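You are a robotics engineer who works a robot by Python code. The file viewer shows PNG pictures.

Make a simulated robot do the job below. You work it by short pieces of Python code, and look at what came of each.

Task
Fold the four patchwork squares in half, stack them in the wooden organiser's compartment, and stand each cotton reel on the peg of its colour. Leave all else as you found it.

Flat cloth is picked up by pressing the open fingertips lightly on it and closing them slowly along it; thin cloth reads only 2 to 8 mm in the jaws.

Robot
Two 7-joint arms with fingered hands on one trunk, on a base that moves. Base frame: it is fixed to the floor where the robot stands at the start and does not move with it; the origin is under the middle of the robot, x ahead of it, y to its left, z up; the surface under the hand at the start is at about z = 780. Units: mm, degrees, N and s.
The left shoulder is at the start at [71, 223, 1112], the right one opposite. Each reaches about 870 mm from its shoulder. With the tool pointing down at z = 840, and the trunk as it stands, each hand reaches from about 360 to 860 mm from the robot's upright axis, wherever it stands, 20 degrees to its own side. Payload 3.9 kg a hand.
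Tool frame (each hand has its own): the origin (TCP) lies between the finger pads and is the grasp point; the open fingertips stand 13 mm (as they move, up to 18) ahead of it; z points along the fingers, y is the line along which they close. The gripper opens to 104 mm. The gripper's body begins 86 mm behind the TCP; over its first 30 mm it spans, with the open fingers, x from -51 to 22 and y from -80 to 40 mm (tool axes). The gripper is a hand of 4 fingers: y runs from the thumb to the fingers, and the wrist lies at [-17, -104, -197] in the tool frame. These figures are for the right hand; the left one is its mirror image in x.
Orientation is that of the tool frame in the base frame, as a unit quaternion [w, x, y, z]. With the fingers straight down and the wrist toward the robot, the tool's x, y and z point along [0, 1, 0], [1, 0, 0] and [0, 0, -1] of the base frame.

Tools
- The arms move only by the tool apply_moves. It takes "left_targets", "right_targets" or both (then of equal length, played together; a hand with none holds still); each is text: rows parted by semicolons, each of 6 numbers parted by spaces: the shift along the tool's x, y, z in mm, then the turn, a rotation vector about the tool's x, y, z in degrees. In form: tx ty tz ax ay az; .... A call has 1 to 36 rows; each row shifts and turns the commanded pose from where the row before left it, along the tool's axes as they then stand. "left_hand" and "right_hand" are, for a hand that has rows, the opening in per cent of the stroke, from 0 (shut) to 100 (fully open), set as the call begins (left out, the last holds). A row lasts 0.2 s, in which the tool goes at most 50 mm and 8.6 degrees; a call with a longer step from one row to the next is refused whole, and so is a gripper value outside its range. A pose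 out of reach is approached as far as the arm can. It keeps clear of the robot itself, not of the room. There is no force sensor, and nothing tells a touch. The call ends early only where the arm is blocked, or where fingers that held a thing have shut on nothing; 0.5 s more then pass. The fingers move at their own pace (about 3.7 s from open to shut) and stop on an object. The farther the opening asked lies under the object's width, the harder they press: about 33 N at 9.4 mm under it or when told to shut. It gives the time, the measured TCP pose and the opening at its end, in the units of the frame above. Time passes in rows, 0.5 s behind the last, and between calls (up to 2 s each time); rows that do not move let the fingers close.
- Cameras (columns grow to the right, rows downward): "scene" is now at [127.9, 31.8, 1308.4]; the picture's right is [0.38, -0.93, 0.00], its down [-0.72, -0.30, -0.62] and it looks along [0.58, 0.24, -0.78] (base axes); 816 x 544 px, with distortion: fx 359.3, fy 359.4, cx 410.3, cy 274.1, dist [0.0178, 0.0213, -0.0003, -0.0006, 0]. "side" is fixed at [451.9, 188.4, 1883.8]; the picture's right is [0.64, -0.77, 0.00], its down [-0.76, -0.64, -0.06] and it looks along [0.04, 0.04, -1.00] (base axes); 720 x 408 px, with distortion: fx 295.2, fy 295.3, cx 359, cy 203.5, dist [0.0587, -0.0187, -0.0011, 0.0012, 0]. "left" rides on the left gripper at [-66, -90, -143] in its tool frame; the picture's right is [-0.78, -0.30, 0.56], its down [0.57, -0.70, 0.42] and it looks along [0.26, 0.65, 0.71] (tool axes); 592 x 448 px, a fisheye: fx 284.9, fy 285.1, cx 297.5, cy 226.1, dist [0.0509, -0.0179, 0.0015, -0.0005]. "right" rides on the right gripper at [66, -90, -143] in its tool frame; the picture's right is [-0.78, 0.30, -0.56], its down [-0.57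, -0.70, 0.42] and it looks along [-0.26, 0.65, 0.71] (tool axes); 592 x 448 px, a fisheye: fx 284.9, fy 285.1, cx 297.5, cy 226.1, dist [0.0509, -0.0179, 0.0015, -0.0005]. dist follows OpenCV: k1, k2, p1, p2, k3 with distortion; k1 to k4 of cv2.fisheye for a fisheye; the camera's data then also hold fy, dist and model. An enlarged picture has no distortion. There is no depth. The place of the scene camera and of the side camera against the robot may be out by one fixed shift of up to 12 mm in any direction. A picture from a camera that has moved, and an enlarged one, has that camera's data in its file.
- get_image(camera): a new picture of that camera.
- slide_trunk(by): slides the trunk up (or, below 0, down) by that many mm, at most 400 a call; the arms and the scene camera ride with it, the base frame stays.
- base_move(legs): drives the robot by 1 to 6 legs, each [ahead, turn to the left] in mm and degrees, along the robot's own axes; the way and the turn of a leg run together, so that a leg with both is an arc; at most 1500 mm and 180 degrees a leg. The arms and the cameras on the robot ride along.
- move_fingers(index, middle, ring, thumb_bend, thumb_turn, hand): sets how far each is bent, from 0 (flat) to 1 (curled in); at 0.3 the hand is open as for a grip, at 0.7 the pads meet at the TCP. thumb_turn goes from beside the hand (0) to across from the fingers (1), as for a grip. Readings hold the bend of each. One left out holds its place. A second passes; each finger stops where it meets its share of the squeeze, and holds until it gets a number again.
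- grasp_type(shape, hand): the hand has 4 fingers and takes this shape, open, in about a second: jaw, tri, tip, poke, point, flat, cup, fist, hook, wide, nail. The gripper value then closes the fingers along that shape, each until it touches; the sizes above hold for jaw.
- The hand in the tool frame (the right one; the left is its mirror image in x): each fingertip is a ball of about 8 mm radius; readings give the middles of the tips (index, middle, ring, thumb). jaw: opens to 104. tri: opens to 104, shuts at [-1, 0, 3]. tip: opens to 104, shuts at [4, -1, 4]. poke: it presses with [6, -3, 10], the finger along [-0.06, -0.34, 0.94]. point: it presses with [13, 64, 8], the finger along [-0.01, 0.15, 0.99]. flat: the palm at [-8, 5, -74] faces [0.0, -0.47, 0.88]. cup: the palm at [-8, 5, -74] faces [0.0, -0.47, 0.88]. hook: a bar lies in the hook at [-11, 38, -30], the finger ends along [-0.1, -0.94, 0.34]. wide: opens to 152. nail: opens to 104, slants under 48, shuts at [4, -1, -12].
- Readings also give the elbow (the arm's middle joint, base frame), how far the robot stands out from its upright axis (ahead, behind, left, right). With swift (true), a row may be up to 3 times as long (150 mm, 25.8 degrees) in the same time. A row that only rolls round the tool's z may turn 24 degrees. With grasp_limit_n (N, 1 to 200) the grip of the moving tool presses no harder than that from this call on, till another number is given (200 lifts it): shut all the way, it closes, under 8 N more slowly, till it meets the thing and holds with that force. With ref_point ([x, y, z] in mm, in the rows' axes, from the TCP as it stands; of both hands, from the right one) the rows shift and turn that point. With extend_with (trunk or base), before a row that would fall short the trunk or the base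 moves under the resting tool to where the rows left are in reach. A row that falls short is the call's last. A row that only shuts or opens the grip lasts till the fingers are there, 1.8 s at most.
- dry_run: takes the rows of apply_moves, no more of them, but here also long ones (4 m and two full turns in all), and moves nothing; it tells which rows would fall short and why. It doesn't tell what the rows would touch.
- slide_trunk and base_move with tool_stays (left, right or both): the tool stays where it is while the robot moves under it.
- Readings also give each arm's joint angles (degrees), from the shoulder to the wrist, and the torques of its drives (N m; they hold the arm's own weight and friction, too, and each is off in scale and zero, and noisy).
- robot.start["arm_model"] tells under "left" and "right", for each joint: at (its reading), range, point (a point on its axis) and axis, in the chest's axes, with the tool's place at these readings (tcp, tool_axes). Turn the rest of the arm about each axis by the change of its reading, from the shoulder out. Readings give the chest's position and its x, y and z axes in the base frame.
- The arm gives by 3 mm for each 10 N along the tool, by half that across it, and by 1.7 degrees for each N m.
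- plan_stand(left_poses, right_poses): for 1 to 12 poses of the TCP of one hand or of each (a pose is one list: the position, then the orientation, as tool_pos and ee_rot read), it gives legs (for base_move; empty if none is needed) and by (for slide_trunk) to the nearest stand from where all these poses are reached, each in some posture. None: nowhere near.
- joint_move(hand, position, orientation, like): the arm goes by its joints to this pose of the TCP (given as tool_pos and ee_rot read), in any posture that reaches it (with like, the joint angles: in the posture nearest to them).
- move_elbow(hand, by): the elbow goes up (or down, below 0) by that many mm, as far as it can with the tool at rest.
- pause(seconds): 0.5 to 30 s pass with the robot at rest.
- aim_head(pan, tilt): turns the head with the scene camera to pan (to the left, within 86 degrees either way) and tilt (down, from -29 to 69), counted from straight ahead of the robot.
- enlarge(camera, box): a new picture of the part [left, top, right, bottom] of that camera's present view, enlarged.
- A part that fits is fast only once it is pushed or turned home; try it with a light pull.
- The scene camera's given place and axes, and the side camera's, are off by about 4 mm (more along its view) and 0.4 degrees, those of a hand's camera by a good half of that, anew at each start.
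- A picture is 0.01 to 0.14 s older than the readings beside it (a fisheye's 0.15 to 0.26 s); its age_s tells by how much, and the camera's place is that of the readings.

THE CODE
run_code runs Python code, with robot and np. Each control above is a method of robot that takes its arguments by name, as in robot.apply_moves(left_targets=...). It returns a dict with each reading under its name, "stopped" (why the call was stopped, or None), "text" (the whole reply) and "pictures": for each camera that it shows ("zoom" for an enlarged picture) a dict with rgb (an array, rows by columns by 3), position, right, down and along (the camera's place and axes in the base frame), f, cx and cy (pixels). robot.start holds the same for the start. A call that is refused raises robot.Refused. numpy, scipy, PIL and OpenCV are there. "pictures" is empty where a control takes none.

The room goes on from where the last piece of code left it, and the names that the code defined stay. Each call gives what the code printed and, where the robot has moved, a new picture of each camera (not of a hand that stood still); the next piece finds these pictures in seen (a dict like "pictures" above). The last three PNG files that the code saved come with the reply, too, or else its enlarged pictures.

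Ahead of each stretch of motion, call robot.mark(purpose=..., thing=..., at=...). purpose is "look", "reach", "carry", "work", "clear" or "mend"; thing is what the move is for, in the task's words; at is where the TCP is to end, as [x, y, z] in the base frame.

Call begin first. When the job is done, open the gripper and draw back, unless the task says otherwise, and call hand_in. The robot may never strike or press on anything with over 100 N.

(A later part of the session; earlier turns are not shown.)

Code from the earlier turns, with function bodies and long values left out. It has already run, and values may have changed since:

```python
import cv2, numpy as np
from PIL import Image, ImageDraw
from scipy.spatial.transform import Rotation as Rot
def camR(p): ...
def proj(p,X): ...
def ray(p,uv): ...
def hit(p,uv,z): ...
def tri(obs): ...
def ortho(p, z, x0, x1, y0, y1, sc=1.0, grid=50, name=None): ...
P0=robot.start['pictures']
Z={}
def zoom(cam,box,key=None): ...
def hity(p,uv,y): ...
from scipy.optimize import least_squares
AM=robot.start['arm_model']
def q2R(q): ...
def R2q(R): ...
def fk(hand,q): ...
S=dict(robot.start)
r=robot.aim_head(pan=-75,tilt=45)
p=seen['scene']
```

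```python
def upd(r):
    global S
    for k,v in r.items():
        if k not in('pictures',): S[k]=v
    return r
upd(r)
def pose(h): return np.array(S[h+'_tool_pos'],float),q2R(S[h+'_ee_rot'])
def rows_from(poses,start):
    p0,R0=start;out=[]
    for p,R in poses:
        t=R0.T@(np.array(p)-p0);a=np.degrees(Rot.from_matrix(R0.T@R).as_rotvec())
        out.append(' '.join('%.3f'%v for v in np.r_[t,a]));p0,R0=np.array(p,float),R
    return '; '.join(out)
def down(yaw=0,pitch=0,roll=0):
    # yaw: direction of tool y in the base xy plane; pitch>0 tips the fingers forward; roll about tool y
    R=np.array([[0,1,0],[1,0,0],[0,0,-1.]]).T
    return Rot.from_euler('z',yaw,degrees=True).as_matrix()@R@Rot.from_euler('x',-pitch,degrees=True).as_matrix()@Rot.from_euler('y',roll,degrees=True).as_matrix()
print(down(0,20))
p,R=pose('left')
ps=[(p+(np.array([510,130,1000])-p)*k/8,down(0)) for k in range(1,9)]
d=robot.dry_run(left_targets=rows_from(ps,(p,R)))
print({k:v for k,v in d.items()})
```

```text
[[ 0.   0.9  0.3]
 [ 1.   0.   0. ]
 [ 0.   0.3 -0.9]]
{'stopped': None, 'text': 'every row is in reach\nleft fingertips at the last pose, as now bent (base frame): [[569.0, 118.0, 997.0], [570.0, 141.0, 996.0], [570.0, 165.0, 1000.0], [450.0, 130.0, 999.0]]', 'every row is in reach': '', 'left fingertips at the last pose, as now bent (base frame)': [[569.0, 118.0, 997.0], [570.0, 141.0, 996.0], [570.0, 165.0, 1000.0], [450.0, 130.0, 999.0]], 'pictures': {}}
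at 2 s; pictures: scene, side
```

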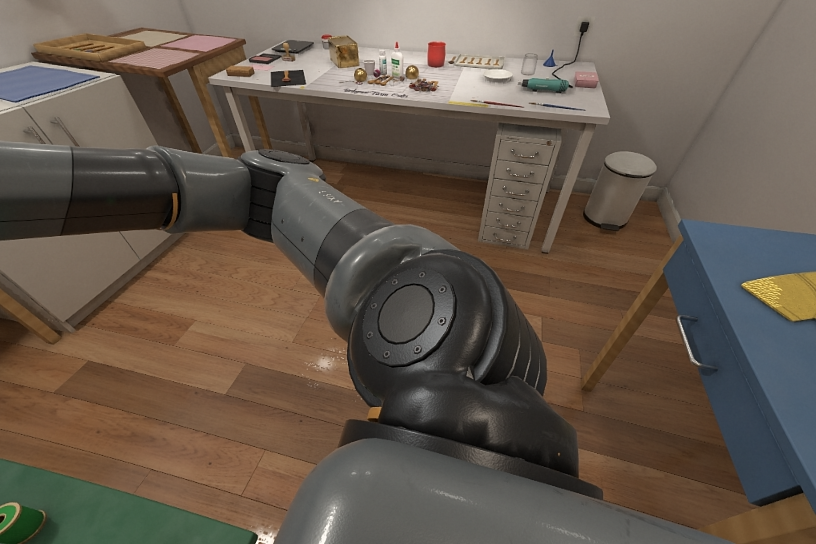

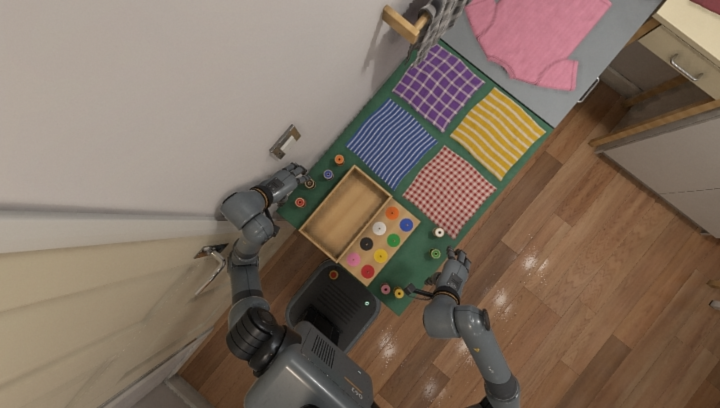

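```python
def fkJ(hand,q):
    m=AM[hand];R=np.eye(3);t=np.zeros(3);pts=[];ax=[]
    for i in range(7):
        p=np.array(m['point'][i]);a=np.array(m['axis'][i]);a=a/np.linalg.norm(a)
        pts.append(R@p+t);ax.append(R@a)
        th=np.radians(q[i]-m['at'][i]);K=np.array([[0,-a[2],a[1]],[a[2],0,-a[0]],[-a[1],a[0],0]])
        Ri=np.eye(3)+np.sin(th)*K+(1-np.cos(th))*K@K
        t=R@(p-Ri@p)+t;R=R@Ri
    P=R@np.array(m['tcp'])+t;pts=np.array(pts);ax=np.array(ax)
    J=np.r_[np.cross(ax,P-pts).T,ax.T*200]
    return P,R@np.array(m['tool_axes']).T,pts,J
def ik(hand,p,R,q0,n=40,center=0.0):
    q=np.array(q0,float);rg=np.array(AM[hand]['range'])
    for _ in range(n):
        P,Rr,pts,J=fkJ(hand,q)
        e=np.r_[p-P,200*Rot.from_matrix(R@Rr.T).as_rotvec()]
        if np.linalg.norm(e)<0.05 and not center:break
        free=np.ones(7,bool)
        for _2 in range(3):
            Jf=J*free;Jp=Jf.T@np.linalg.inv(Jf@Jf.T+25*np.eye(6))
            dq=np.degrees(Jp@e)
            if center:
                u=(q-rg.mean(1))/((rg[:,1]-rg[:,0])/2);g=-center*u**5*free
                dq+=g-Jp@Jf@g
            bad=((q<=rg[:,0]+1e-6)&(dq<0))|((q>=rg[:,1]-1e-6)&(dq>0))
            if not (bad&free).any():break
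            free&=~bad
        mx=np.abs(dq).max()
        if mx>15:dq*=15/mx
        q=np.clip(q+dq,rg[:,0],rg[:,1])
    P,Rr,pts,J=fkJ(hand,q)
    e=np.r_[p-P,200*Rot.from_matrix(R@Rr.T).as_rotvec()]
    return q,np.linalg.norm(e),pts
def chest(): return np.array(S['chest position'],float),np.array(S['chest axes'],float).T
def simpath(h,ps,q=None,C=None,center=0,pr=True):
    c,Rc=C or chest();q=np.array(S[h+'_joint angles'] if q is None else q)
    for p,R in ps:
        q,e,pts=ik(h,Rc.T@(p-c),Rc.T@R,q,center=center)
        if pr:print(np.array(p),'q',q,'e %.1f'%e,'elb',Rc@pts[3]+c,'wr',Rc@pts[5]+c)
    return q
simpath('left',ps);print();simpath('left',ps,center=3)
ps2=[(p+(np.array([600,150,1000])-p)*k/8,down(0)) for k in range(1,9)]
print();simpath('left',ps2)
```

```text
[416.3 378.5 987.2] q [   4.4   36.3   28.1  143.1   48.3 -113.5   16.3] e 0.0 elb [118.4 405.  890.5] wr [ 311.8  395.3 1183.9]
[429.7 343.  989. ] q [   8.4   35.7   20.5  144.    44.1 -115.    21.1] e 0.9 elb [140.2 398.2 890.5] wr [ 326.3  360.5 1186. ]
[443.1 307.5 990.9] q [  12.    37.1   12.7  144.    41.7 -115.    27.3] e 2.3 elb [158.8 399.1 897.5] wr [ 341.5  325.5 1188.1]
[456.4 272.  992.7] q [  16.    37.9    4.7  144.    38.8 -115.    33.4] e 0.0 elb [178.3 397.2 904.4] wr [ 352.   288.8 1189.3]
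[469.8 236.5 994.5] q [  21.    38.9   -3.3  142.6   36.9 -114.9   39.4] e 0.0 elb [201.7 394.4 914.8] wr [ 365.3  253.3 1191.2]
[483.2 201.  996.4] q [  26.7   38.8  -10.9  140.3   35.2 -115.    44.8] e 0.0 elb [227.1 387.  925.8] wr [ 378.7  217.8 1193. ]
[496.6 165.5 998.2] q [  32.7   38.1  -18.1  137.2   34.1 -114.8   49.8] e 0.0 elb [252.4 376.2 938.3] wr [ 392.1  182.3 1194.8]
[ 510.  130. 1000.] q [  38.4   35.6  -24.3  133.2   32.3 -114.9   53.5] e 0.0 elb [276.7 357.5 948. ] wr [ 405.5  146.8 1196.6]

[416.3 378.5 987.2] q [-10.6  55.1  32.3 143.5  62.3 -96.   26.7] e 0.0 elb [ 50.6 469.7 959.5] wr [ 311.8  395.3 1183.9]
[429.7 343.  989. ] q [-38.3  83.7  46.4 144.   72.8 -69.1  43.1] e 0.0 elb [  14.1  509.4 1113.7] wr [ 325.2  359.9 1185.7]
[443.1 307.5 990.9] q [-44.9  94.3  51.1 144.   72.7 -63.5  52.5] e 0.1 elb [  38.9  508.4 1161.8] wr [ 338.6  324.4 1187.5]
[456.4 272.  992.7] q [-31.2 101.4  38.6 144.   72.2 -63.4  60.2] e 0.0 elb [  73.6  505.2 1180.6] wr [ 351.9  288.8 1189.3]
[469.8 236.5 994.5] q [-24.6 113.2  32.4 142.8  74.  -58.   68.9] e 0.0 elb [ 103.4  486.5 1228.8] wr [ 365.3  253.3 1191.1]
[483.2 201.  996.4] q [-25.5 125.9  34.1 140.4  76.5 -51.6  76.8] e 0.0 elb [ 130.   453.3 1277.1] wr [ 378.7  217.8 1193. ]
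[496.6 165.5 998.2] q [-31.8 134.7  41.8 136.7  78.  -49.7  82.3] e 0.0 elb [ 157.6  424.  1300. ] wr [ 392.1  182.3 1194.8]
[ 510.  130. 1000.] q [-38.5 141.6  49.9 132.3  79.  -50.4  86. ] e 0.0 elb [ 185.3  398.9 1308.2] wr [ 405.5  146.8 1196.6]

[427.5 381.  987.2] q [   5.6   37.2   26.9  141.    47.8 -112.5   16.2] e 0.0 elb [124.4 407.6 894. ] wr [ 323.   397.8 1183.9]
[452.2 348.  989. ] q [   9.7   38.8   18.6  139.9   44.7 -111.6   21.9] e 0.0 elb [146.  409.2 901.4] wr [ 347.7  364.8 1185.7]
[476.8 315.  990.9] q [  14.7   40.    10.4  137.9   41.8 -110.7   27.1] e 0.0 elb [170.7 408.2 910.4] wr [ 372.3  331.8 1187.5]
[501.4 282.  992.7] q [  20.4   40.4    2.5  134.9   39.2 -110.    31.8] e 0.0 elb [197.4 403.4 920.2] wr [ 396.9  298.8 1189.3]
[526.1 249.  994.5] q [  26.5   39.9   -4.9  131.    36.9 -109.2   35.8] e 0.0 elb [224.9 394.1 930.6] wr [ 421.6  265.8 1191.2]
[550.7 216.  996.4] q [  32.6   38.5  -11.5  126.3   34.7 -108.3   39. ] e 0.0 elb [251.7 380.4 941.3] wr [ 446.2  232.8 1193. ]
[575.4 183.  998.2] q [  38.5   36.3  -17.3  120.7   32.8 -107.2   41.6] e 0.0 elb [276.9 362.8 952.6] wr [ 470.8  199.8 1194.8]
[ 600.  150. 1000.] q [  44.2   33.5  -22.3  114.4   31.2 -105.6   43.6] e 0.0 elb [299.8 342.3 964.9] wr [ 495.5  166.8 1196.6]
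at 2 s; pictures: none, as the robot has not moved
```

```python
def Rz(a): return Rot.from_euler('z',a,degrees=True).as_matrix()
def margin(h,q):
    rg=np.array(AM[h]['range']);return np.minimum(q-rg[:,0],rg[:,1]-q).min()
qR=np.array(S['right_joint angles'])
# mirror posture for the left arm
rng=np.random.default_rng(0)
pt=np.array([510,72,-114.]);sols=[]
for i in range(40):
    rg=np.array(AM['left']['range']);q0=rg[:,0]+rng.random(7)*(rg[:,1]-rg[:,0])
    q,e,pts=ik('left',pt,down(0),q0,n=60)
    if e<1: sols.append((np.linalg.norm(pts[3]-[314,399,-28]),q,pts[3]))
for s_ in sorted(sols,key=lambda s:s[0])[:8]:print(s_[1],s_[2])
for sg in ([1,1,-1,1,-1,1,-1],[1,1,1,1,1,1,1],[1,1,-1,1,-1,-1,-1],[1,1,1,1,-1,1,-1]):
    P,R,pts=fk('left',qR*sg);print(sg,P,pts[3])
```

```text
[  59.6   54.4  -47.   133.3   50.6 -100.4   77.7] [307.8 401.8 -44.7]
[ 75.4  65.7 -62.6 134.9  59.3 -87.9  85.3] [297.5 420.7  35.5]
[  76.2   63.8  -53.1  115.5 -114.5   87.6 -114. ] [303.8 413.5  39.7]
[  49.    36.6  -19.2  117.6 -142.1  112.  -134.5] [ 312.   351.1 -120.2]
[  46.5   31.7  -15.8  118.2 -147.3  114.8 -138.8] [ 309.2  334.  -140. ]
[-66.  146.2  79.2 127.8  71.9 -65.2  89.4] [240.2 393.5 147.4]
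[-66.  146.2  79.3 127.8  71.9 -65.2  89.4] [240.2 393.5 147.4]
[-58.5 147.   72.2 128.   74.4 -61.4  90.5] [233.4 385.3 165.7]
[1, 1, -1, 1, -1, 1, -1] [236.3 626.7 285.7] [294.9 422.9 -10.4]
[1, 1, 1, 1, 1, 1, 1] [ 510.1   71.7 -114.4] [313.8 398.7 -28.2]
[1, 1, -1, 1, -1, -1, -1] [310.5 195.  319.9] [294.9 422.9 -10.4]
[1, 1, 1, 1, -1, 1, -1] [548.  287.6 227.6] [313.8 398.7 -28.2]
at 2 s; pictures: none, as the robot has not moved
```

```python
import datetime
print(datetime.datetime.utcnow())
qA=qR.copy();qB=np.array([59.6,54.4,-47.,133.3,50.6,-100.4,77.7])
def test(base,zc,h,p,R,seed):
    c=np.array([base[0],base[1],zc]);Rc=Rz(base[2])
    q,e,pts=ik(h,Rc.T@(np.array(p,float)-c),Rc.T@R,seed,n=40)
    return q,e,Rc@pts[3]+c
def show(base,zc,cx,ys,z=795,half=100,yaw=90):
    for y in ys:
        o=[]
        for h,seed,sx in(('left',qA,-1),('left',qB,-1),('right',qA,1)):
            q,e,el=test(base,zc,h,[cx+sx*half,y,z],down(yaw),seed)
            o.append('e%5.1f m%4.0f q4 %3.0f elz%5.0f'%(e,margin(h,q),q[3],el[2]))
        print(base,zc,cx,y,' | '.join(o))
for zc in(1112,1200):
    show((790,-520,90),zc,752,[-100,120]);show((790,-520,75),zc,1035,[-100,120]);show((790,-520,90),zc,1035,[-100,120])
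    show((790,-300,90),zc,755,[190,400]);show((790,-300,75),zc,1035,[190,400])
    show((790,-300,110),zc,445,[190,310],z=830,half=90);show((790,-400,110),zc,445,[190,310],z=830,half=90)
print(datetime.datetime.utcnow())
```

```text
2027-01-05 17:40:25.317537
(790, -520, 90) 1112 752 -100 e  0.0 m   9 q4 135 elz 1032 | e  0.0 m   2 q4 142 elz  927 | e  0.0 m  13 q4 131 elz  998
(790, -520, 90) 1112 752 120 e  0.0 m  26 q4  88 elz 1010 | e  0.0 m  42 q4 102 elz 1003 | e  0.0 m  21 q4  84 elz 1006
(790, -520, 75) 1112 1035 -100 e  0.0 m  10 q4 112 elz  985 | e  0.0 m  10 q4 121 elz  970 | e  0.0 m  24 q4 117 elz 1068
(790, -520, 75) 1112 1035 120 e  0.0 m  14 q4  75 elz 1012 | e  0.0 m  35 q4  87 elz 1002 | e  0.0 m   1 q4  65 elz 1012
(790, -520, 90) 1112 1035 -100 e  0.0 m  10 q4 100 elz  990 | e  0.0 m  16 q4 110 elz  981 | e  0.0 m  19 q4 125 elz 1221
(790, -520, 90) 1112 1035 120 e  0.0 m  14 q4  53 elz 1028 | e  0.0 m  31 q4  66 elz 1019 | e  0.0 m   9 q4  80 elz 1035
(790, -300, 90) 1112 755 190 e  0.0 m  22 q4 122 elz 1020 | e  0.0 m  12 q4 132 elz 1005 | e  0.0 m  17 q4 118 elz 1000
(790, -300, 90) 1112 755 400 e  0.0 m  28 q4  71 elz 1013 | e  0.0 m  53 q4  86 elz 1008 | e  0.0 m  23 q4  67 elz 1014
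(790, -300, 75) 1112 1035 190 e  0.0 m  12 q4 104 elz  994 | e  0.0 m  18 q4 113 elz  981 | e  0.0 m  18 q4 103 elz 1033
(790, -300, 75) 1112 1035 400 e  0.0 m  15 q4  58 elz 1024 | e  0.0 m  43 q4  71 elz 1013 | e 21.2 m   0 q4  44 elz 1093
(790, -300, 110) 1112 445 190 e  0.0 m   0 q4  91 elz 1067 | e  0.0 m  33 q4 111 elz 1046 | e  0.0 m  13 q4  87 elz 1018
(790, -300, 110) 1112 445 310 e 23.2 m   0 q4  64 elz 1093 | e  0.0 m  62 q4  81 elz 1034 | e  0.0 m  14 q4  66 elz 1034
(790, -400, 110) 1112 445 190 e 16.7 m   0 q4  69 elz 1096 | e  0.0 m  57 q4  87 elz 1033 | e  0.0 m  13 q4  71 elz 1031
(790, -400, 110) 1112 445 310 e 46.4 m   0 q4  39 elz 1085 | e  0.0 m  26 q4  28 elz 1068 | e  0.0 m  14 q4  33 elz 1066
(790, -520, 90) 1200 752 -100 e  0.0 m   5 q4 127 elz 1082 | e  0.0 m  13 q4 131 elz 1067 | e  0.0 m   1 q4 123 elz 1051
(790, -520, 90) 1200 752 120 e  0.0 m  20 q4  80 elz 1068 | e  0.0 m  53 q4  91 elz 1060 | e  0.0 m  15 q4  76 elz 1063
(790, -520, 75) 1200 1035 -100 e  0.0 m   1 q4 105 elz 1036 | e  0.0 m  20 q4 111 elz 1024 | e  0.0 m  27 q4 109 elz 1118
(790, -520, 75) 1200 1035 120 e  0.0 m   8 q4  66 elz 1067 | e  0.0 m  45 q4  76 elz 1057 | e  0.0 m   0 q4  54 elz 1090
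(790, -520, 90) 1200 1035 -100 e  0.0 m   1 q4  93 elz 1038 | e  0.0 m  25 q4  99 elz 1031 | e  0.0 m  24 q4 118 elz 1211
(790, -520, 90) 1200 1035 120 e  0.0 m   9 q4  40 elz 1088 | e  0.0 m  24 q4  52 elz 1074 | e  0.0 m   8 q4  72 elz 1092
(790, -300, 90) 1200 755 190 e  0.0 m  11 q4 114 elz 1074 | e  0.0 m  23 q4 121 elz 1061 | e  0.0 m   7 q4 111 elz 1055
(790, -300, 90) 1200 755 400 e  0.0 m  24 q4  61 elz 1072 | e  0.0 m  60 q4  75 elz 1065 | e  0.0 m  19 q4  57 elz 1073
(790, -300, 75) 1200 1035 190 e  0.0 m   3 q4  96 elz 1045 | e  0.0 m  27 q4 103 elz 1035 | e  0.0 m  19 q4  95 elz 1091
(790, -300, 75) 1200 1035 400 e  0.0 m  11 q4  47 elz 1083 | e  0.0 m  42 q4  58 elz 1069 | e 24.2 m   0 q4  35 elz 1119
(790, -300, 110) 1200 445 190 e  0.0 m   0 q4  84 elz 1136 | e  0.0 m  41 q4 103 elz 1105 | e  0.0 m   6 q4  81 elz 1066
(790, -300, 110) 1200 445 310 e 47.0 m   0 q4  56 elz 1181 | e  0.0 m  68 q4  73 elz 1095 | e  0.0 m   8 q4  58 elz 1087
(790, -400, 110) 1200 445 190 e 35.8 m   0 q4  61 elz 1191 | e  0.0 m  65 q4  79 elz 1094 | e  0.0 m   8 q4  63 elz 1083
(790, -400, 110) 1200 445 310 e 62.2 m   0 q4  31 elz 1159 | e 27.7 m  17 q4  19 elz 1126 | e  3.0 m   0 q4   3 elz 1156
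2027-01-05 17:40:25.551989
at 2 s; pictures: none, as the robot has not moved
```

```python
def st(r=None):
    if r is not None: upd(r)
    print('t',S['clock'],'stopped',S.get('stopped'),'base',S['robot x, y, heading'],'chest',S['chest position'])
    for h in('left','right'):
        R=q2R(S[h+'_ee_rot'])
        print(' ',h,S[h+'_tool_pos'],'z',np.round(R[:,2],2).tolist(),'yaw %.1f'%np.degrees(np.arctan2(R[1,1],R[0,1])),'w',S[h+'_width'],'elb',S[h+'_elbow'],'q',S[h+'_joint angles'])
robot.mark(purpose='reach',thing='patchwork squares, from the long side of the table',at=[862,-10,1090])
st(robot.base_move(legs=[[-15,-20]]))
if not S['stopped']: st(robot.slide_trunk(by=90))
```

```text
t 4.2 stopped None base [-16.2, 4.4, -19.6] chest [-14.7, 2.8, 1112.4]
  left [504.3, 256.1, 985.3] z [0.01, -0.0, -1.0] yaw -20.0 w 103.7 elb [220.8, 346.9, 887.0] q [2.2, 35.3, 35.2, 141.2, 51.1, -113.1, 10.0]
  right [440.8, -237.1, 997.8] z [-0.01, -0.0, -1.0] yaw -20.0 w 103.7 elb [146.0, -478.9, 1084.2] q [62.7, 54.1, -36.7, 115.5, -124.1, 98.8, -120.5]
t 5.8 stopped None base [-16.2, 4.4, -19.6] chest [-14.8, 2.5, 1202.4]
  left [504.7, 255.6, 1074.4] z [0.01, -0.0, -1.0] yaw -19.9 w 103.7 elb [219.8, 346.0, 977.1] q [2.1, 35.1, 35.2, 141.2, 51.0, -113.0, 9.9]
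  right [440.6, -237.3, 1087.5] z [-0.01, -0.0, -1.0] yaw -20.0 w 103.7 elb [145.2, -479.1, 1174.0] q [62.5, 54.0, -36.7, 115.6, -124.2, 98.8, -120.4]
at 6 s; pictures: scene, right, left, side
```

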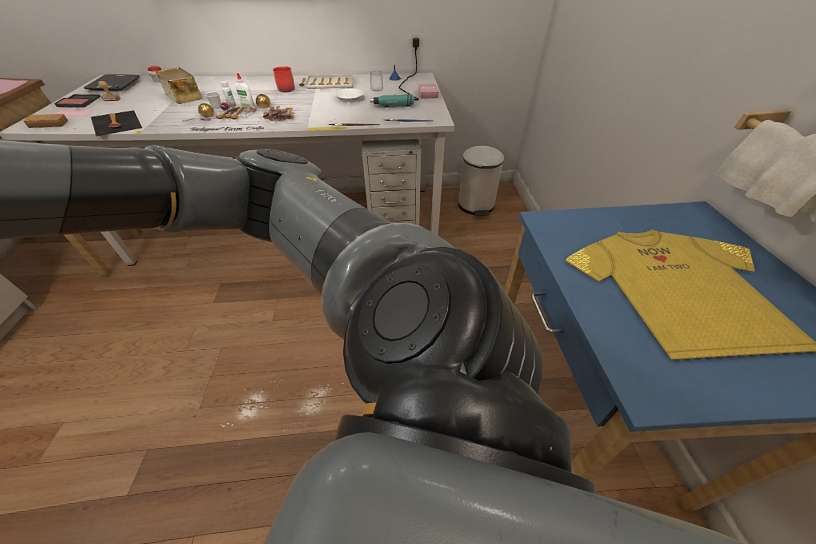

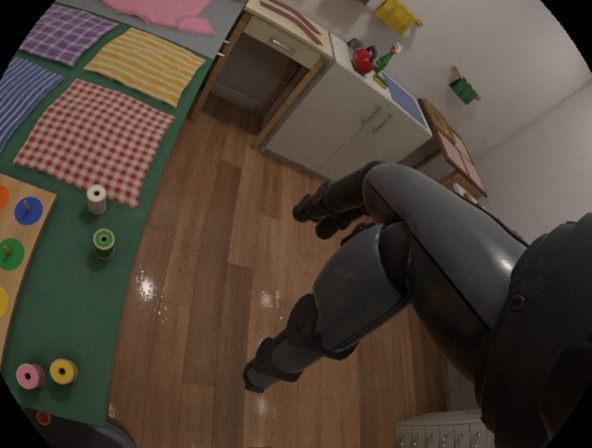

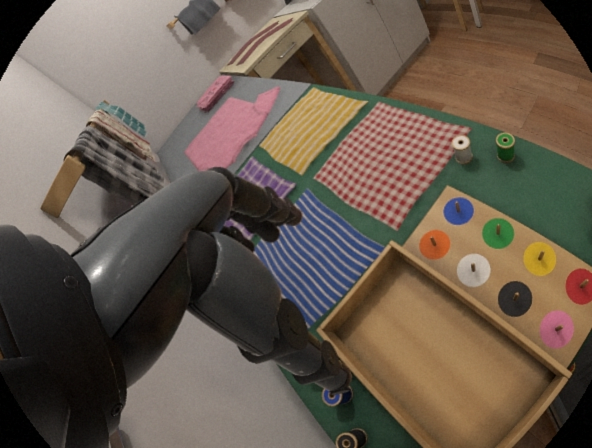

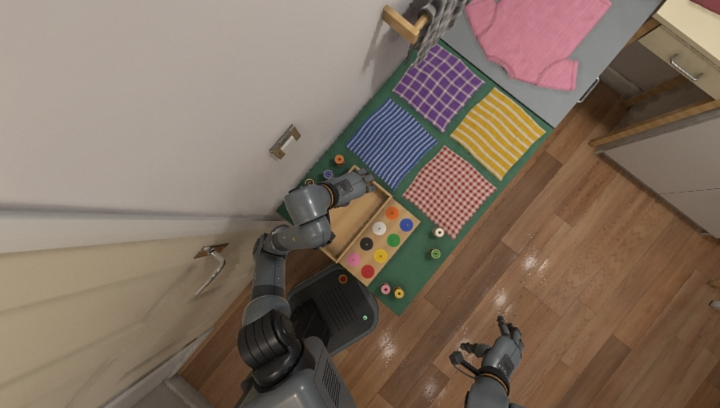

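```python
P2=dict(seen);p=seen['scene']
for z in(760,780):print(z,hit(p,(521,212),z),hit(p,(631,428),z),hit(p,(708,202),z),'handle',hit(p,(548,330),z-90))
print('leg',hit(p,(690,505),0))
print('table leg',hit(P0['scene'],(474,530),0),hit(P0['scene'],(322,455),0))
zb=zoom('side',[270,250,410,350],'d_base')
for z in(250,300):
    print(z,tri([(Z['d_pegs'],(107,307)),(P0['scene'],(379,541))]))
ortho(zb,290,-150,350,-300,300,1.2,name='o1.png')
zl=zoom('left',[380,180,592,400],'l2_pegs')
Image.fromarray(zl['rgb']).save('o2.png')
```

```text
760 [-390.4 -995.7  760. ] [-386.1 -337.   760. ] [-978.6 -994.7  760. ] handle [-364.  -616.9  670. ]
780 [-377.5 -968.2  780. ] [-373.4 -329.9  780. ] [-947.7 -967.2  780. ] handle [-353.4 -603.1  690. ]
leg [-924.6 -360.1    0. ]
table leg [ 274.1 -111.4    0. ] [276.6 407.7   0. ]
250 (array([143.3, 111. , 283.7]), array([3.3, 3.3]))
300 (array([143.3, 111. , 283.7]), array([3.3, 3.3]))
at 6 s; pictures: o1.png, o2.png
```

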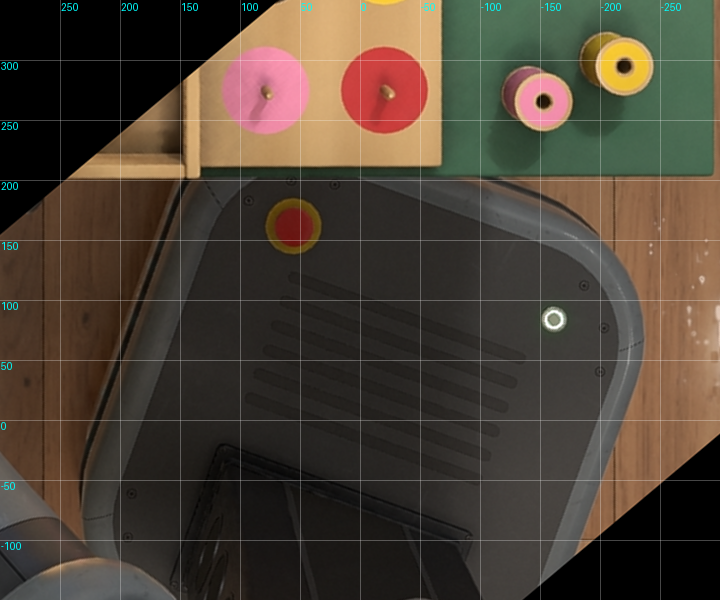

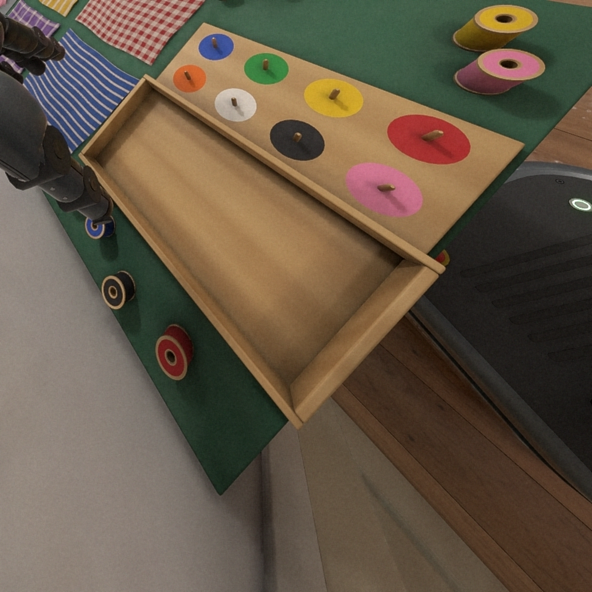

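```python
st(robot.base_move(legs=[[-30,-70],[300,0],[628,90],[260,0],[251,90]]))
if not S['stopped']:
    robot.mark(purpose='look',thing='patchwork squares',at=S['right_tool_pos'])
    st(robot.aim_head(pan=0,tilt=55))
```

```text
t 20.2 stopped None base [783.4, -506.1, 91.6] chest [782.0, -507.7, 1202.6]
  left [358.2, -115.0, 1075.3] z [-0.0, 0.01, -1.0] yaw 91.3 w 103.7 elb [375.9, -411.9, 977.1] q [2.1, 35.2, 35.2, 141.2, 51.0, -113.1, 9.9]
  right [841.3, 3.8, 1087.5] z [0.0, -0.01, -1.0] yaw 91.1 w 103.7 elb [1172.9, -184.2, 1175.2] q [62.6, 54.2, -36.8, 115.5, -124.1, 98.6, -120.4]
t 22.0 stopped None base [783.4, -506.1, 91.6] chest [781.6, -507.5, 1202.6]
  left [357.8, -114.9, 1075.1] z [-0.0, 0.01, -1.0] yaw 91.3 w 103.7 elb [375.9, -411.9, 977.1] q [2.1, 35.2, 35.2, 141.2, 51.0, -113.1, 9.9]
  right [840.9, 4.0, 1087.4] z [0.0, -0.01, -1.0] yaw 91.1 w 103.7 elb [1172.9, -184.2, 1175.2] q [62.7, 54.2, -36.9, 115.5, -124.1, 98.6, -120.4]
at 22 s; pictures: scene, right, left, side
```

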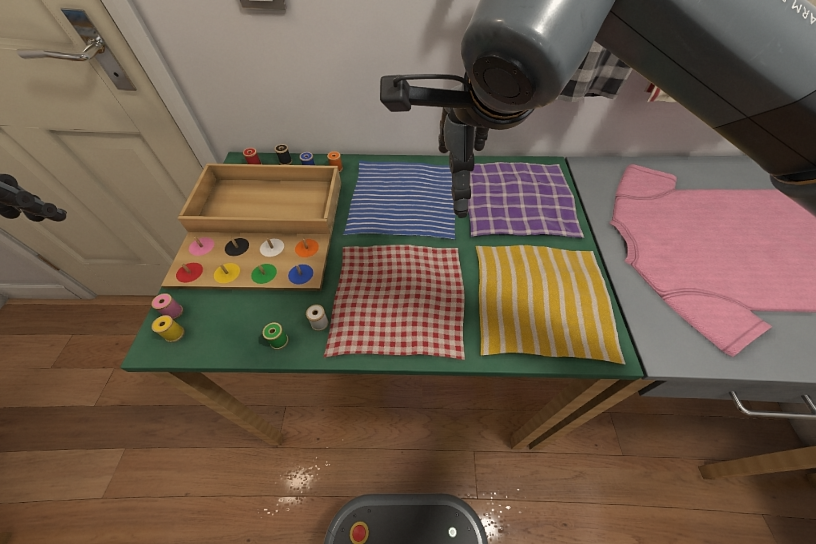

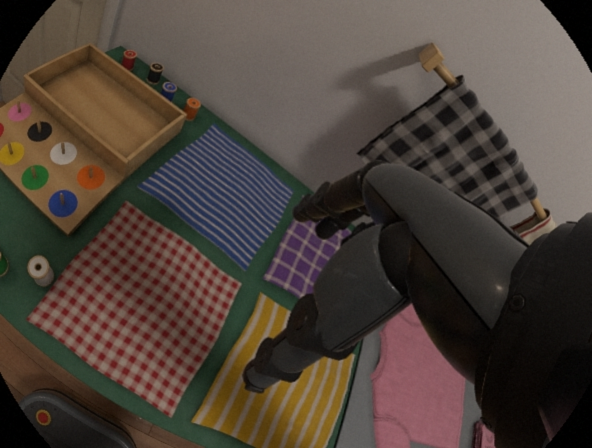

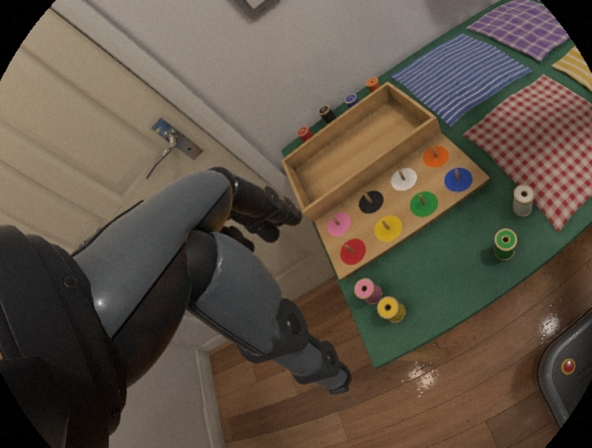

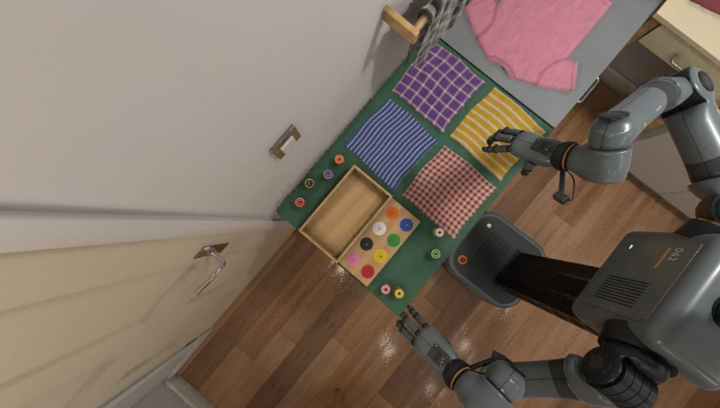

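```python
P3=dict(seen)
def top(p,z,x0,x1,y0,y1,sc=1.0,grid=50,name=None):
    # image right = +x, image up = +y
    W=int((x1-x0)*sc);H=int((y1-y0)*sc)
    rr,cc=np.mgrid[0:H,0:W]
    X=np.c_[(x0+cc/sc).ravel(),(y1-rr/sc).ravel(),np.full(H*W,z)]
    uv=proj(p,X).astype(np.float32).reshape(H,W,2)
    im=cv2.remap(np.ascontiguousarray(p['rgb']),uv[...,0],uv[...,1],cv2.INTER_CUBIC)
    im=Image.fromarray(im);d=ImageDraw.Draw(im,'RGBA')
    if grid:
        for x in np.arange(np.ceil(x0/grid)*grid,x1,grid):
            c=(x-x0)*sc;d.line([c,0,c,H],fill=(255,255,255,80));d.text((c+1,1),str(int(x)),fill=(0,255,255,255))
        for y in np.arange(np.ceil(y0/grid)*grid,y1,grid):
            r=(y1-y)*sc;d.line([0,r,W,r],fill=(255,255,255,80));d.text((1,r),str(int(y)),fill=(0,255,255,255))
    if name: im.save(name)
    return im
a=zoom('scene',[300,225,490,375],'s3_red');Image.fromarray(a['rgb']).save('o1.png')
b=zoom('scene',[150,140,360,300],'s3_org');Image.fromarray(b['rgb']).save('o2.png')
c=zoom('scene',[455,225,645,375],'s3_yel')
d_=zoom('scene',[330,140,600,250],'s3_far')
e_=zoom('scene',[135,270,345,375],'s3_rr')
f_=zoom('left',[280,70,500,290],'l3_org')
g_=zoom('right',[0,35,215,245],'r3_org')
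h_=zoom('side',[285,150,425,290],'d3_org')
top(P3['scene'],780,240,1240,-180,500,1.2,name='o3.png')
```

```text
at 22 s; pictures: o1.png, o2.png, o3.png
```

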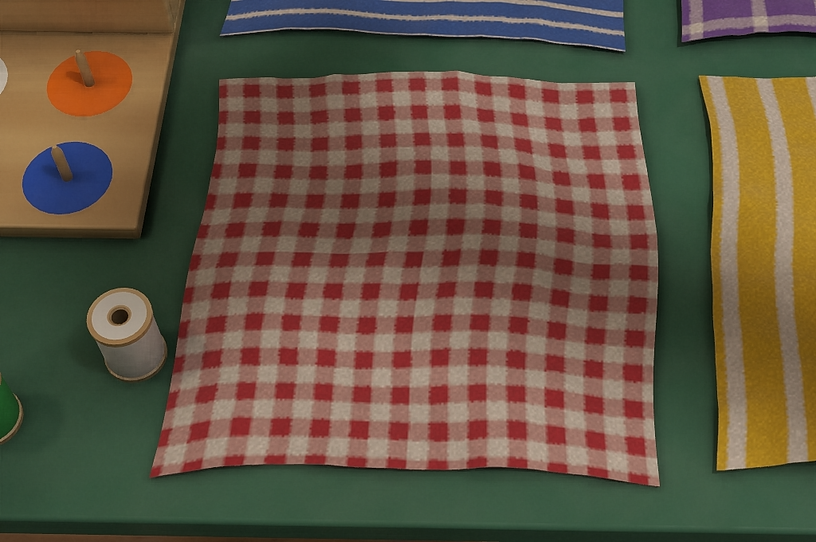

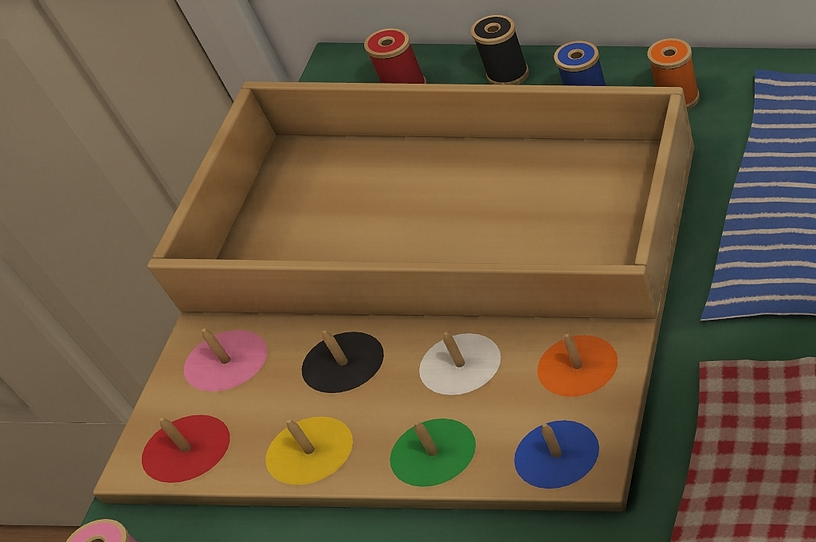

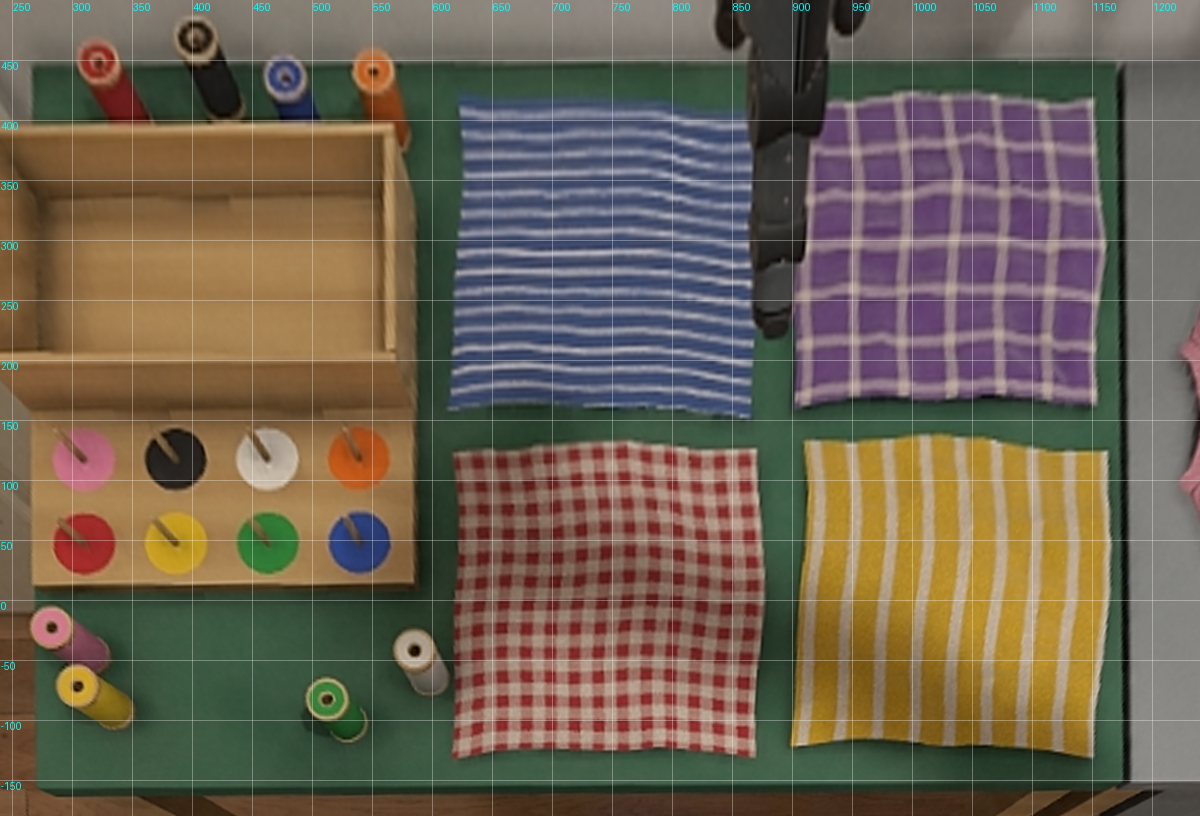

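```python
from scipy.ndimage import map_coordinates, gaussian_filter
def sample(p,X):
    uv=proj(p,X);im=p['rgb'].astype(np.float32)
    ok=(uv[:,0]>1)&(uv[:,1]>1)&(uv[:,0]<im.shape[1]-2)&(uv[:,1]<im.shape[0]-2)
    v=np.stack([map_coordinates(im[...,c],[uv[:,1],uv[:,0]],order=1,mode='nearest') for c in range(3)],-1)
    return v,ok
def fitcirc(p,c,r,z,w=(10,5,3),n=72,fixr=False):
    c=np.array(c[:2],float)
    for ww in w:
        th=np.linspace(0,2*np.pi,n,endpoint=False);rs=np.arange(max(r-ww,0.5),r+ww,0.1)
        X=np.stack([c[0]+np.outer(np.cos(th),rs),c[1]+np.outer(np.sin(th),rs),np.full((n,len(rs)),z)],-1)
        v,ok=sample(p,X.reshape(-1,3));v=v.reshape(n,len(rs),3);ok=ok.reshape(n,-1).all(1)
        g=np.linalg.norm(gaussian_filter(v,(0,4,0),order=(0,1,0)),axis=2)
        k=g.argmax(1);pts=X[np.arange(n),k,:2][ok]
        if len(pts)<20:return None
        f=least_squares(lambda a:np.r_[np.hypot(*(pts-a[:2]).T)-a[2],(a[2]-r)*(100 if fixr else 0)],np.r_[c,r],loss='cauchy',f_scale=0.4)
        c=f.x[:2];r=f.x[2]
    res=np.abs(np.hypot(*(pts-c).T)-r)
    return np.r_[c,z],r,np.mean(res<0.7)*len(pts)/n
names=['pink','black','white','orange','red','yellow','green','blue']
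guess={n:np.array([322+75*(i%4),118 if i<4 else 48]) for i,n in enumerate(names)}
views={'s0':(Z['s_pegs'],(6,4)),'d0':(Z['d_pegs'],(6,-3)),'l2':(Z['l2_pegs'],(10,0)),'s3':(Z['s3_org'],(-8,-8)),'l3':(Z['l3_org'],(0,0)),'r3':(Z['r3_org'],(0,0)),'r0':(P0['right'],(6,5))}
obs={}
for k,(p,o) in views.items():
    print(k)
    for n in names:
        f=fitcirc(p,guess[n]+o,25,790,w=(14,6,3))
        if f is not None:
            print('   ',n,f[0],'r %.2f q %.2f'%f[1:])
            if f[2]>0.6: obs[k,n]=(proj(p,f[0])[0],f[1])
```

```text
s0
    pink [321.2 118.2 790. ] r 25.25 q 1.00
    black [396.2 118.7 790. ] r 25.18 q 1.00
    white [471.1 119.2 790. ] r 25.22 q 1.00
    orange [545.9 119.8 790. ] r 25.13 q 0.99
    red [321.7  49.3 790. ] r 25.21 q 1.00
    yellow [396.6  49.8 790. ] r 25.22 q 1.00
    green [471.5  50.3 790. ] r 25.15 q 1.00
    blue [546.3  50.9 790. ] r 25.13 q 0.97
d0
    pink [330.7 113.5 790. ] r 24.96 q 1.00
    black [404.7 113.5 790. ] r 24.75 q 1.00
    white [478.6 113.6 790. ] r 24.93 q 1.00
    orange [552.5 113.7 790. ] r 24.77 q 1.00
    red [330.8  45.5 790. ] r 24.78 q 1.00
    yellow [404.8  45.6 790. ] r 24.91 q 1.00
    green [478.7  45.6 790. ] r 24.75 q 1.00
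    blue [552.6  45.7 790. ] r 24.75 q 1.00
l2
    pink [336.3 123.4 790. ] r 25.22 q 1.00
    black [411.1 122.8 790. ] r 25.05 q 1.00
    white [486.  122.2 790. ] r 25.23 q 1.00
    orange [560.9 121.7 790. ] r 25.06 q 0.99
    red [334.5  50.6 790. ] r 28.80 q 0.40
    yellow [410.6  54.  790. ] r 25.20 q 1.00
    green [485.9  49.  790. ] r 28.53 q 0.29
    blue [560.4  52.7 790. ] r 25.05 q 1.00
s3
    pink [318.1 108.4 790. ] r 25.26 q 0.97
    black [393.3 108.8 790. ] r 25.17 q 0.99
    white [468.4 109.1 790. ] r 25.25 q 0.97
    orange [543.4 109.5 790. ] r 25.18 q 0.99
    red [318.5  39.5 790. ] r 25.21 q 0.97
    yellow [393.6  39.9 790. ] r 25.25 q 0.96
    green [468.8  40.3 790. ] r 25.19 q 1.00
    blue [543.9  40.7 790. ] r 25.18 q 0.99
l3
    pink [322.4 110.6 790. ] r 29.03 q 0.28
    black [395.3 116.3 790. ] r 25.49 q 0.32
    white [472.1 117.1 790. ] r 20.39 q 0.31
    orange [547.6 110.  790. ] r 21.42 q 0.36
    red [321.2  53.2 790. ] r 27.30 q 0.35
    yellow [397.1  53.4 790. ] r 28.20 q 0.38
    green [481.7  53.7 790. ] r 29.17 q 0.36
    blue [549.7  47.1 790. ] r 22.63 q 0.28
r3
    pink [324.6 105.1 790. ] r 23.88 q 0.29
    black [388.7 113.9 790. ] r 21.27 q 0.36
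    white [474.4 108.9 790. ] r 20.31 q 0.40
    orange [552.1 115.4 790. ] r 13.73 q 0.40
    red [321.7  39.6 790. ] r 21.35 q 0.38
    yellow [400.   38.7 790. ] r 20.76 q 0.36
    green [481.3  49.5 790. ] r 31.87 q 0.38
    blue [562.8  50.9 790. ] r 24.49 q 1.00
r0
    black [407.3 122.5 790. ] r 24.62 q 0.89
    white [481.1 122.1 790. ] r 24.87 q 1.00
    orange [554.5 121.8 790. ] r 24.49 q 0.97
    red [332.9  55.  790. ] r 24.74 q 0.90
    yellow [407.1  54.7 790. ] r 24.88 q 1.00
    green [480.9  54.6 790. ] r 24.57 q 1.00
    blue [554.5  54.3 790. ] r 24.45 q 1.00
at 22 s; pictures: none, as the robot has not moved
```

```python
def discs(p,z=790,off=None):
    # coarse search of the common shift first
    best=None;th=np.linspace(0,2*np.pi,16,endpoint=False);u=np.c_[np.cos(th),np.sin(th)]
    G=np.array([guess[n] for n in names],float)
    A=(G[:,None]+22*u).reshape(-1,2);B=(G[:,None]+28*u).reshape(-1,2)
    for dx in range(-30,31,2):
        for dy in range(-30,31,2):
            a,oa=sample(p,np.c_[A+[dx,dy],np.full(len(A),z)]);b,ob=sample(p,np.c_[B+[dx,dy],np.full(len(B),z)])
            sc=(np.linalg.norm(a-b,axis=1)*(oa&ob)).sum()
            if best is None or sc>best[0]:best=(sc,dx,dy)
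    out={}
    for n in names:
        f=fitcirc(p,guess[n]+best[1:],25,z,w=(6,4,2))
        if f is not None and f[2]>0.6 and abs(f[1]-25)<1.2: out[n]=f
    return out
VW={'s0':(Z['s_pegs'],'scene'),'d0':(Z['d_pegs'],'side'),'l2':(Z['l2_pegs'],'left'),'s3':(Z['s3_org'],'scene'),'l3':(Z['l3_org'],'left'),'r3':(Z['r3_org'],'right'),'r0':(P0['right'],'right'),'l0':(P0['left'],'left')}
obs={}
for k,(p,c) in VW.items():
    o=discs(p);print(k,{n:(np.round(f[0][:2],1).tolist(),round(f[1],1)) for n,f in o.items()})
    for n,f in o.items():obs[k,n]=proj(p,f[0])[0]
cams=['scene','side','left','right']
def corr(p,x):
    # x: shift (camera axes, mm) and turn (camera axes, deg)
    R=camR(p);q=dict(p);q['position']=np.array(p['position'],float)+R.T@x[:3]
    R2=Rot.from_rotvec(np.radians(x[3:])).as_matrix()@R
    q['right'],q['down'],q['along']=R2;return q
def resid(v):
    C={c:v[6*i:6*i+6] for i,c in enumerate(cams)};X=v[24:24+16].reshape(8,2);z=v[40];V=v[41:].reshape(-1,3)
    r=[]
    for j,(k,(p,c)) in enumerate(VW.items()):
        q=corr(p,C[c]);q['position']=q['position']+V[j]
        for i,n in enumerate(names):
            if (k,n) in obs: r+=list((hit(q,obs[k,n],z)[:2]-X[i])/0.3)
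        r+=list(V[j]/(2.0 if c in('left','right') else 1.0))
    for c in cams:
        r+=list(C[c][:3]/(2.5 if c in('left','right') else 7))+list(C[c][3:]/(0.3 if c in('left','right') else 0.4))
    return np.array(r)
v0=np.r_[np.zeros(24),np.array([guess[n] for n in names]).ravel(),790,np.zeros(3*len(VW))]
f=least_squares(resid,v0);v=f.x
cov=np.linalg.inv(f.jac.T@f.jac);sd=np.sqrt(np.diag(cov))
CAL={c:v[6*i:6*i+6] for i,c in enumerate(cams)}
for c in cams:print(c,np.round(CAL[c],2).tolist())
print(v[24:40].reshape(8,2),'z',v[40],sd[40],sd[24:26]);print(v[41:].reshape(-1,3),f.cost)
```

```text
s0 {'pink': ([321.3, 118.2], np.float64(25.2)), 'black': ([396.2, 118.7], np.float64(25.2)), 'white': ([471.1, 119.2], np.float64(25.2)), 'orange': ([545.9, 119.8], np.float64(25.1)), 'red': ([321.7, 49.3], np.float64(25.2)), 'yellow': ([396.6, 49.8], np.float64(25.2)), 'green': ([471.5, 50.3], np.float64(25.2)), 'blue': ([546.3, 50.9], np.float64(25.1))}
d0 {'pink': ([330.7, 113.5], np.float64(25.0)), 'black': ([404.7, 113.5], np.float64(24.7)), 'white': ([478.6, 113.6], np.float64(24.9)), 'orange': ([552.5, 113.6], np.float64(24.8)), 'red': ([330.8, 45.5], np.float64(24.8)), 'yellow': ([404.8, 45.6], np.float64(24.9)), 'green': ([478.7, 45.6], np.float64(24.8)), 'blue': ([552.6, 45.7], np.float64(24.7))}
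l2 {'pink': ([336.3, 123.4], np.float64(25.2)), 'black': ([411.1, 122.8], np.float64(25.0)), 'white': ([486.0, 122.2], np.float64(25.2)), 'orange': ([560.9, 121.6], np.float64(25.1)), 'red': ([335.8, 54.6], np.float64(25.1)), 'yellow': ([410.6, 54.0], np.float64(25.2)), 'green': ([485.6, 53.3], np.float64(25.1)), 'blue': ([560.4, 52.7], np.float64(25.0))}
s3 {'pink': ([318.2, 108.4], np.float64(25.3)), 'black': ([393.3, 108.8], np.float64(25.2)), 'white': ([468.4, 109.1], np.float64(25.2)), 'orange': ([543.4, 109.5], np.float64(25.2)), 'red': ([318.5, 39.5], np.float64(25.2)), 'yellow': ([393.6, 39.9], np.float64(25.3)), 'green': ([468.8, 40.3], np.float64(25.2)), 'blue': ([543.9, 40.7], np.float64(25.2))}
l3 {'pink': ([338.9, 129.3], np.float64(25.3)), 'black': ([413.7, 128.9], np.float64(25.1)), 'white': ([488.6, 128.6], np.float64(25.3)), 'orange': ([563.5, 128.2], np.float64(25.2)), 'red': ([338.5, 60.3], np.float64(25.1)), 'yellow': ([413.3, 60.0], np.float64(25.2)), 'green': ([488.1, 59.6], np.float64(25.1)), 'blue': ([563.0, 59.2], np.float64(25.1))}
r3 {'pink': ([344.0, 118.3], np.float64(24.6)), 'black': ([417.1, 118.2], np.float64(24.3)), 'white': ([490.1, 118.2], np.float64(24.7)), 'orange': ([563.3, 118.0], np.float64(24.4)), 'red': ([343.1, 51.2], np.float64(24.5)), 'yellow': ([416.2, 51.2], np.float64(24.6)), 'green': ([489.4, 51.0], np.float64(24.5)), 'blue': ([562.8, 50.9], np.float64(24.5))}
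r0 {'black': ([407.3, 122.5], np.float64(24.6)), 'white': ([481.1, 122.1], np.float64(24.9)), 'orange': ([554.5, 121.8], np.float64(24.5)), 'red': ([332.9, 55.0], np.float64(24.7)), 'yellow': ([407.1, 54.7], np.float64(24.9)), 'green': ([480.9, 54.6], np.float64(24.6)), 'blue': ([554.4, 54.3], np.float64(24.5))}
l0 {'white': ([487.0, 119.1], np.float64(25.3)), 'orange': ([562.6, 117.9], np.float64(24.8)), 'green': ([486.7, 50.1], np.float64(25.3)), 'blue': ([562.4, 49.1], np.float64(25.3))}
scene [1.27, -11.0, 17.83, -0.16, -0.43, -0.34]
side [-0.48, -4.09, 3.38, -0.25, 0.06, -0.15]
left [1.68, -2.06, 1.49, 0.41, 0.01, 0.03]
right [0.58, -2.11, -1.68, -0.41, -0.08, -0.21]
[[337.5 121.8]
 [410.8 121.6]
 [484.  121.5]
 [557.3 121.3]
 [337.3  54.4]
 [410.6  54.3]
 [483.9  54.2]
 [557.2  54. ]] z 796.1551188192619 2.6229091778839817 [1.5 1.2]
[[-0.3  1.6  0.1]
 [ 0.1  0.1 -0.1]
 [ 0.3 -2.2 -0.9]
 [ 1.6  0.1 -0.2]
 [-3.   0.2 -0.2]
 [-3.1 -0.1  1. ]
 [ 0.4 -2.3  0.5]
 [-0.1 -2.4  0.5]] 19.51091420727011
at 22 s; pictures: none, as the robot has not moved
```

```python
def corrfull(p,c,CAL,W):
    q=corr(p,CAL[c])
    if c in('scene','side'): q['position']=q['position']+W
    return q
def resid(v):
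    C={c:v[6*i:6*i+6] for i,c in enumerate(cams)};X=v[24:24+16].reshape(8,2);z=v[40];W=v[41:44];V=v[44:].reshape(-1,3)
    r=[]
    for j,(k,(p,c)) in enumerate(VW.items()):
        q=corrfull(p,c,C,W);q['position']=q['position']+V[j]
        for i,n in enumerate(names):
            if (k,n) in obs: r+=list((hit(q,obs[k,n],z)[:2]-X[i])/0.3)
        r+=list(V[j]/(2.0 if c in('left','right') else 1.0))
    for c in cams:
        r+=list(C[c][:3]/(2.5 if c in('left','right') else np.array([3,3,6])))+list(C[c][3:]/(0.3 if c in('left','right') else 0.4))
    r+=list(W/7)
    return np.array(r)
v0=np.r_[np.zeros(24),np.array([guess[n] for n in names]).ravel(),790,np.zeros(3+3*len(VW))]
f=least_squares(resid,v0);v=f.x
cov=np.linalg.inv(f.jac.T@f.jac);sd=np.sqrt(np.diag(cov))
CAL={c:v[6*i:6*i+6] for i,c in enumerate(cams)};WS=v[41:44]
for c in cams:print(c,np.round(CAL[c],2).tolist())
print(v[24:40].reshape(8,2),'z',v[40],sd[40],sd[24:26],'W',WS);print(v[44:].reshape(-1,3),f.cost)
def cc(p,c): return corrfull(p,c,CAL,WS)
a=cc(Z['s3_red'],'scene');b=cc(Z['s_pegs'],'scene');d=cc(Z['d_pegs'],'side')
print('red corner',tri([(a,(151,476)),(b,(787,107)),(d,(603,163))]))
print('white top',tri([(a,(120,315)),(b,(698,61)),(d,(544,133))]))
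o=cc(Z['s3_org'],'scene')
print('board corner',tri([(o,(625,503)),(b,(573,70)),(d,(465,89))]),tri([(o,(94,494)),(b,(441,522)),(d,(246,355))]))
print('wall corner',tri([(o,(149,264)),(b,(169,378)),(d,(120,258))]))
print('peg tip blue',tri([(o,(547,425)),(b,(519,75)),(d,(411,103))]))
for n,uv in dict(red=(387,40),black=(492,25),blue=(576,53),orange=(670,50)).items():
    print(n,tri([(o,uv),(cc(Z['s_leftreels'],'scene'),dict(red=(228,406),black=(301,261),blue=(449,174),orange=(517,77))[n]),(cc(Z['d_left'],'side'),dict(red=(220,313),black=(275,210),blue=(376,159),orange=(437,77))[n]),(cc(Z['l_reels'],'left'),dict(red=(351,454),black=(224,306),blue=(216,157),orange=(157,74))[n])]))
```

```text
scene [1.32, -1.7, 9.71, -0.11, -0.41, -0.34]
side [-0.39, -0.41, -4.53, -0.07, 0.12, -0.17]
left [0.5, 0.82, 1.67, 0.45, 0.02, -0.0]
right [1.18, -0.74, -0.99, -0.4, -0.07, -0.22]
[[335.7 124.6]
 [410.1 124.4]
 [484.5 124.3]
 [558.8 124.1]
 [335.5  56.2]
 [409.9  56.1]
 [484.3  56. ]
 [558.7  55.8]] z 789.3452937737676 2.6109835367145813 [1.5 1.3] W [6.6 7.9 1.1]
[[ 0.2 -0.1 -0.2]
 [ 0.   0.1  0.1]
 [ 0.2 -1.2 -0.6]
 [-0.   0.2  0.1]
 [-0.7 -0.   0.2]
 [ 0.1 -0.1  1.3]
 [ 0.2 -0.1 -0.2]
 [-0.3  0.7 -0.7]] 9.908419573037643
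red corner (array([ 630.7, -116.5,  779.7]), array([0.2, 0.4, 0.6]))
white top (array([612.1, -48.8, 818.8]), array([0.3, 0.1, 0.3]))
board corner (array([603.2,  23.1, 785.9]), array([1.1, 0.7, 1.6])) (array([292.2,  23.6, 786.1]), array([0.5, 1.2, 1.5]))
wall corner (array([293. , 167.3, 831.5]), array([1. , 2.9, 2.1]))
peg tip blue (array([559. ,  56.1, 816.8]), array([1. , 0.5, 1.2]))
red (array([371.4, 408.4, 818.8]), array([1. , 0.6, 0.4, 0.9]))
black (array([446.4, 425.7, 820. ]), array([1.3, 0.4, 1.2, 0.9]))
blue (array([515.5, 395.4, 818.9]), array([0.8, 0.3, 0.1, 0.6]))
orange (array([584. , 400.2, 818.7]), array([1.2, 0.4, 0.5, 0.4]))
at 22 s; pictures: none, as the robot has not moved
```

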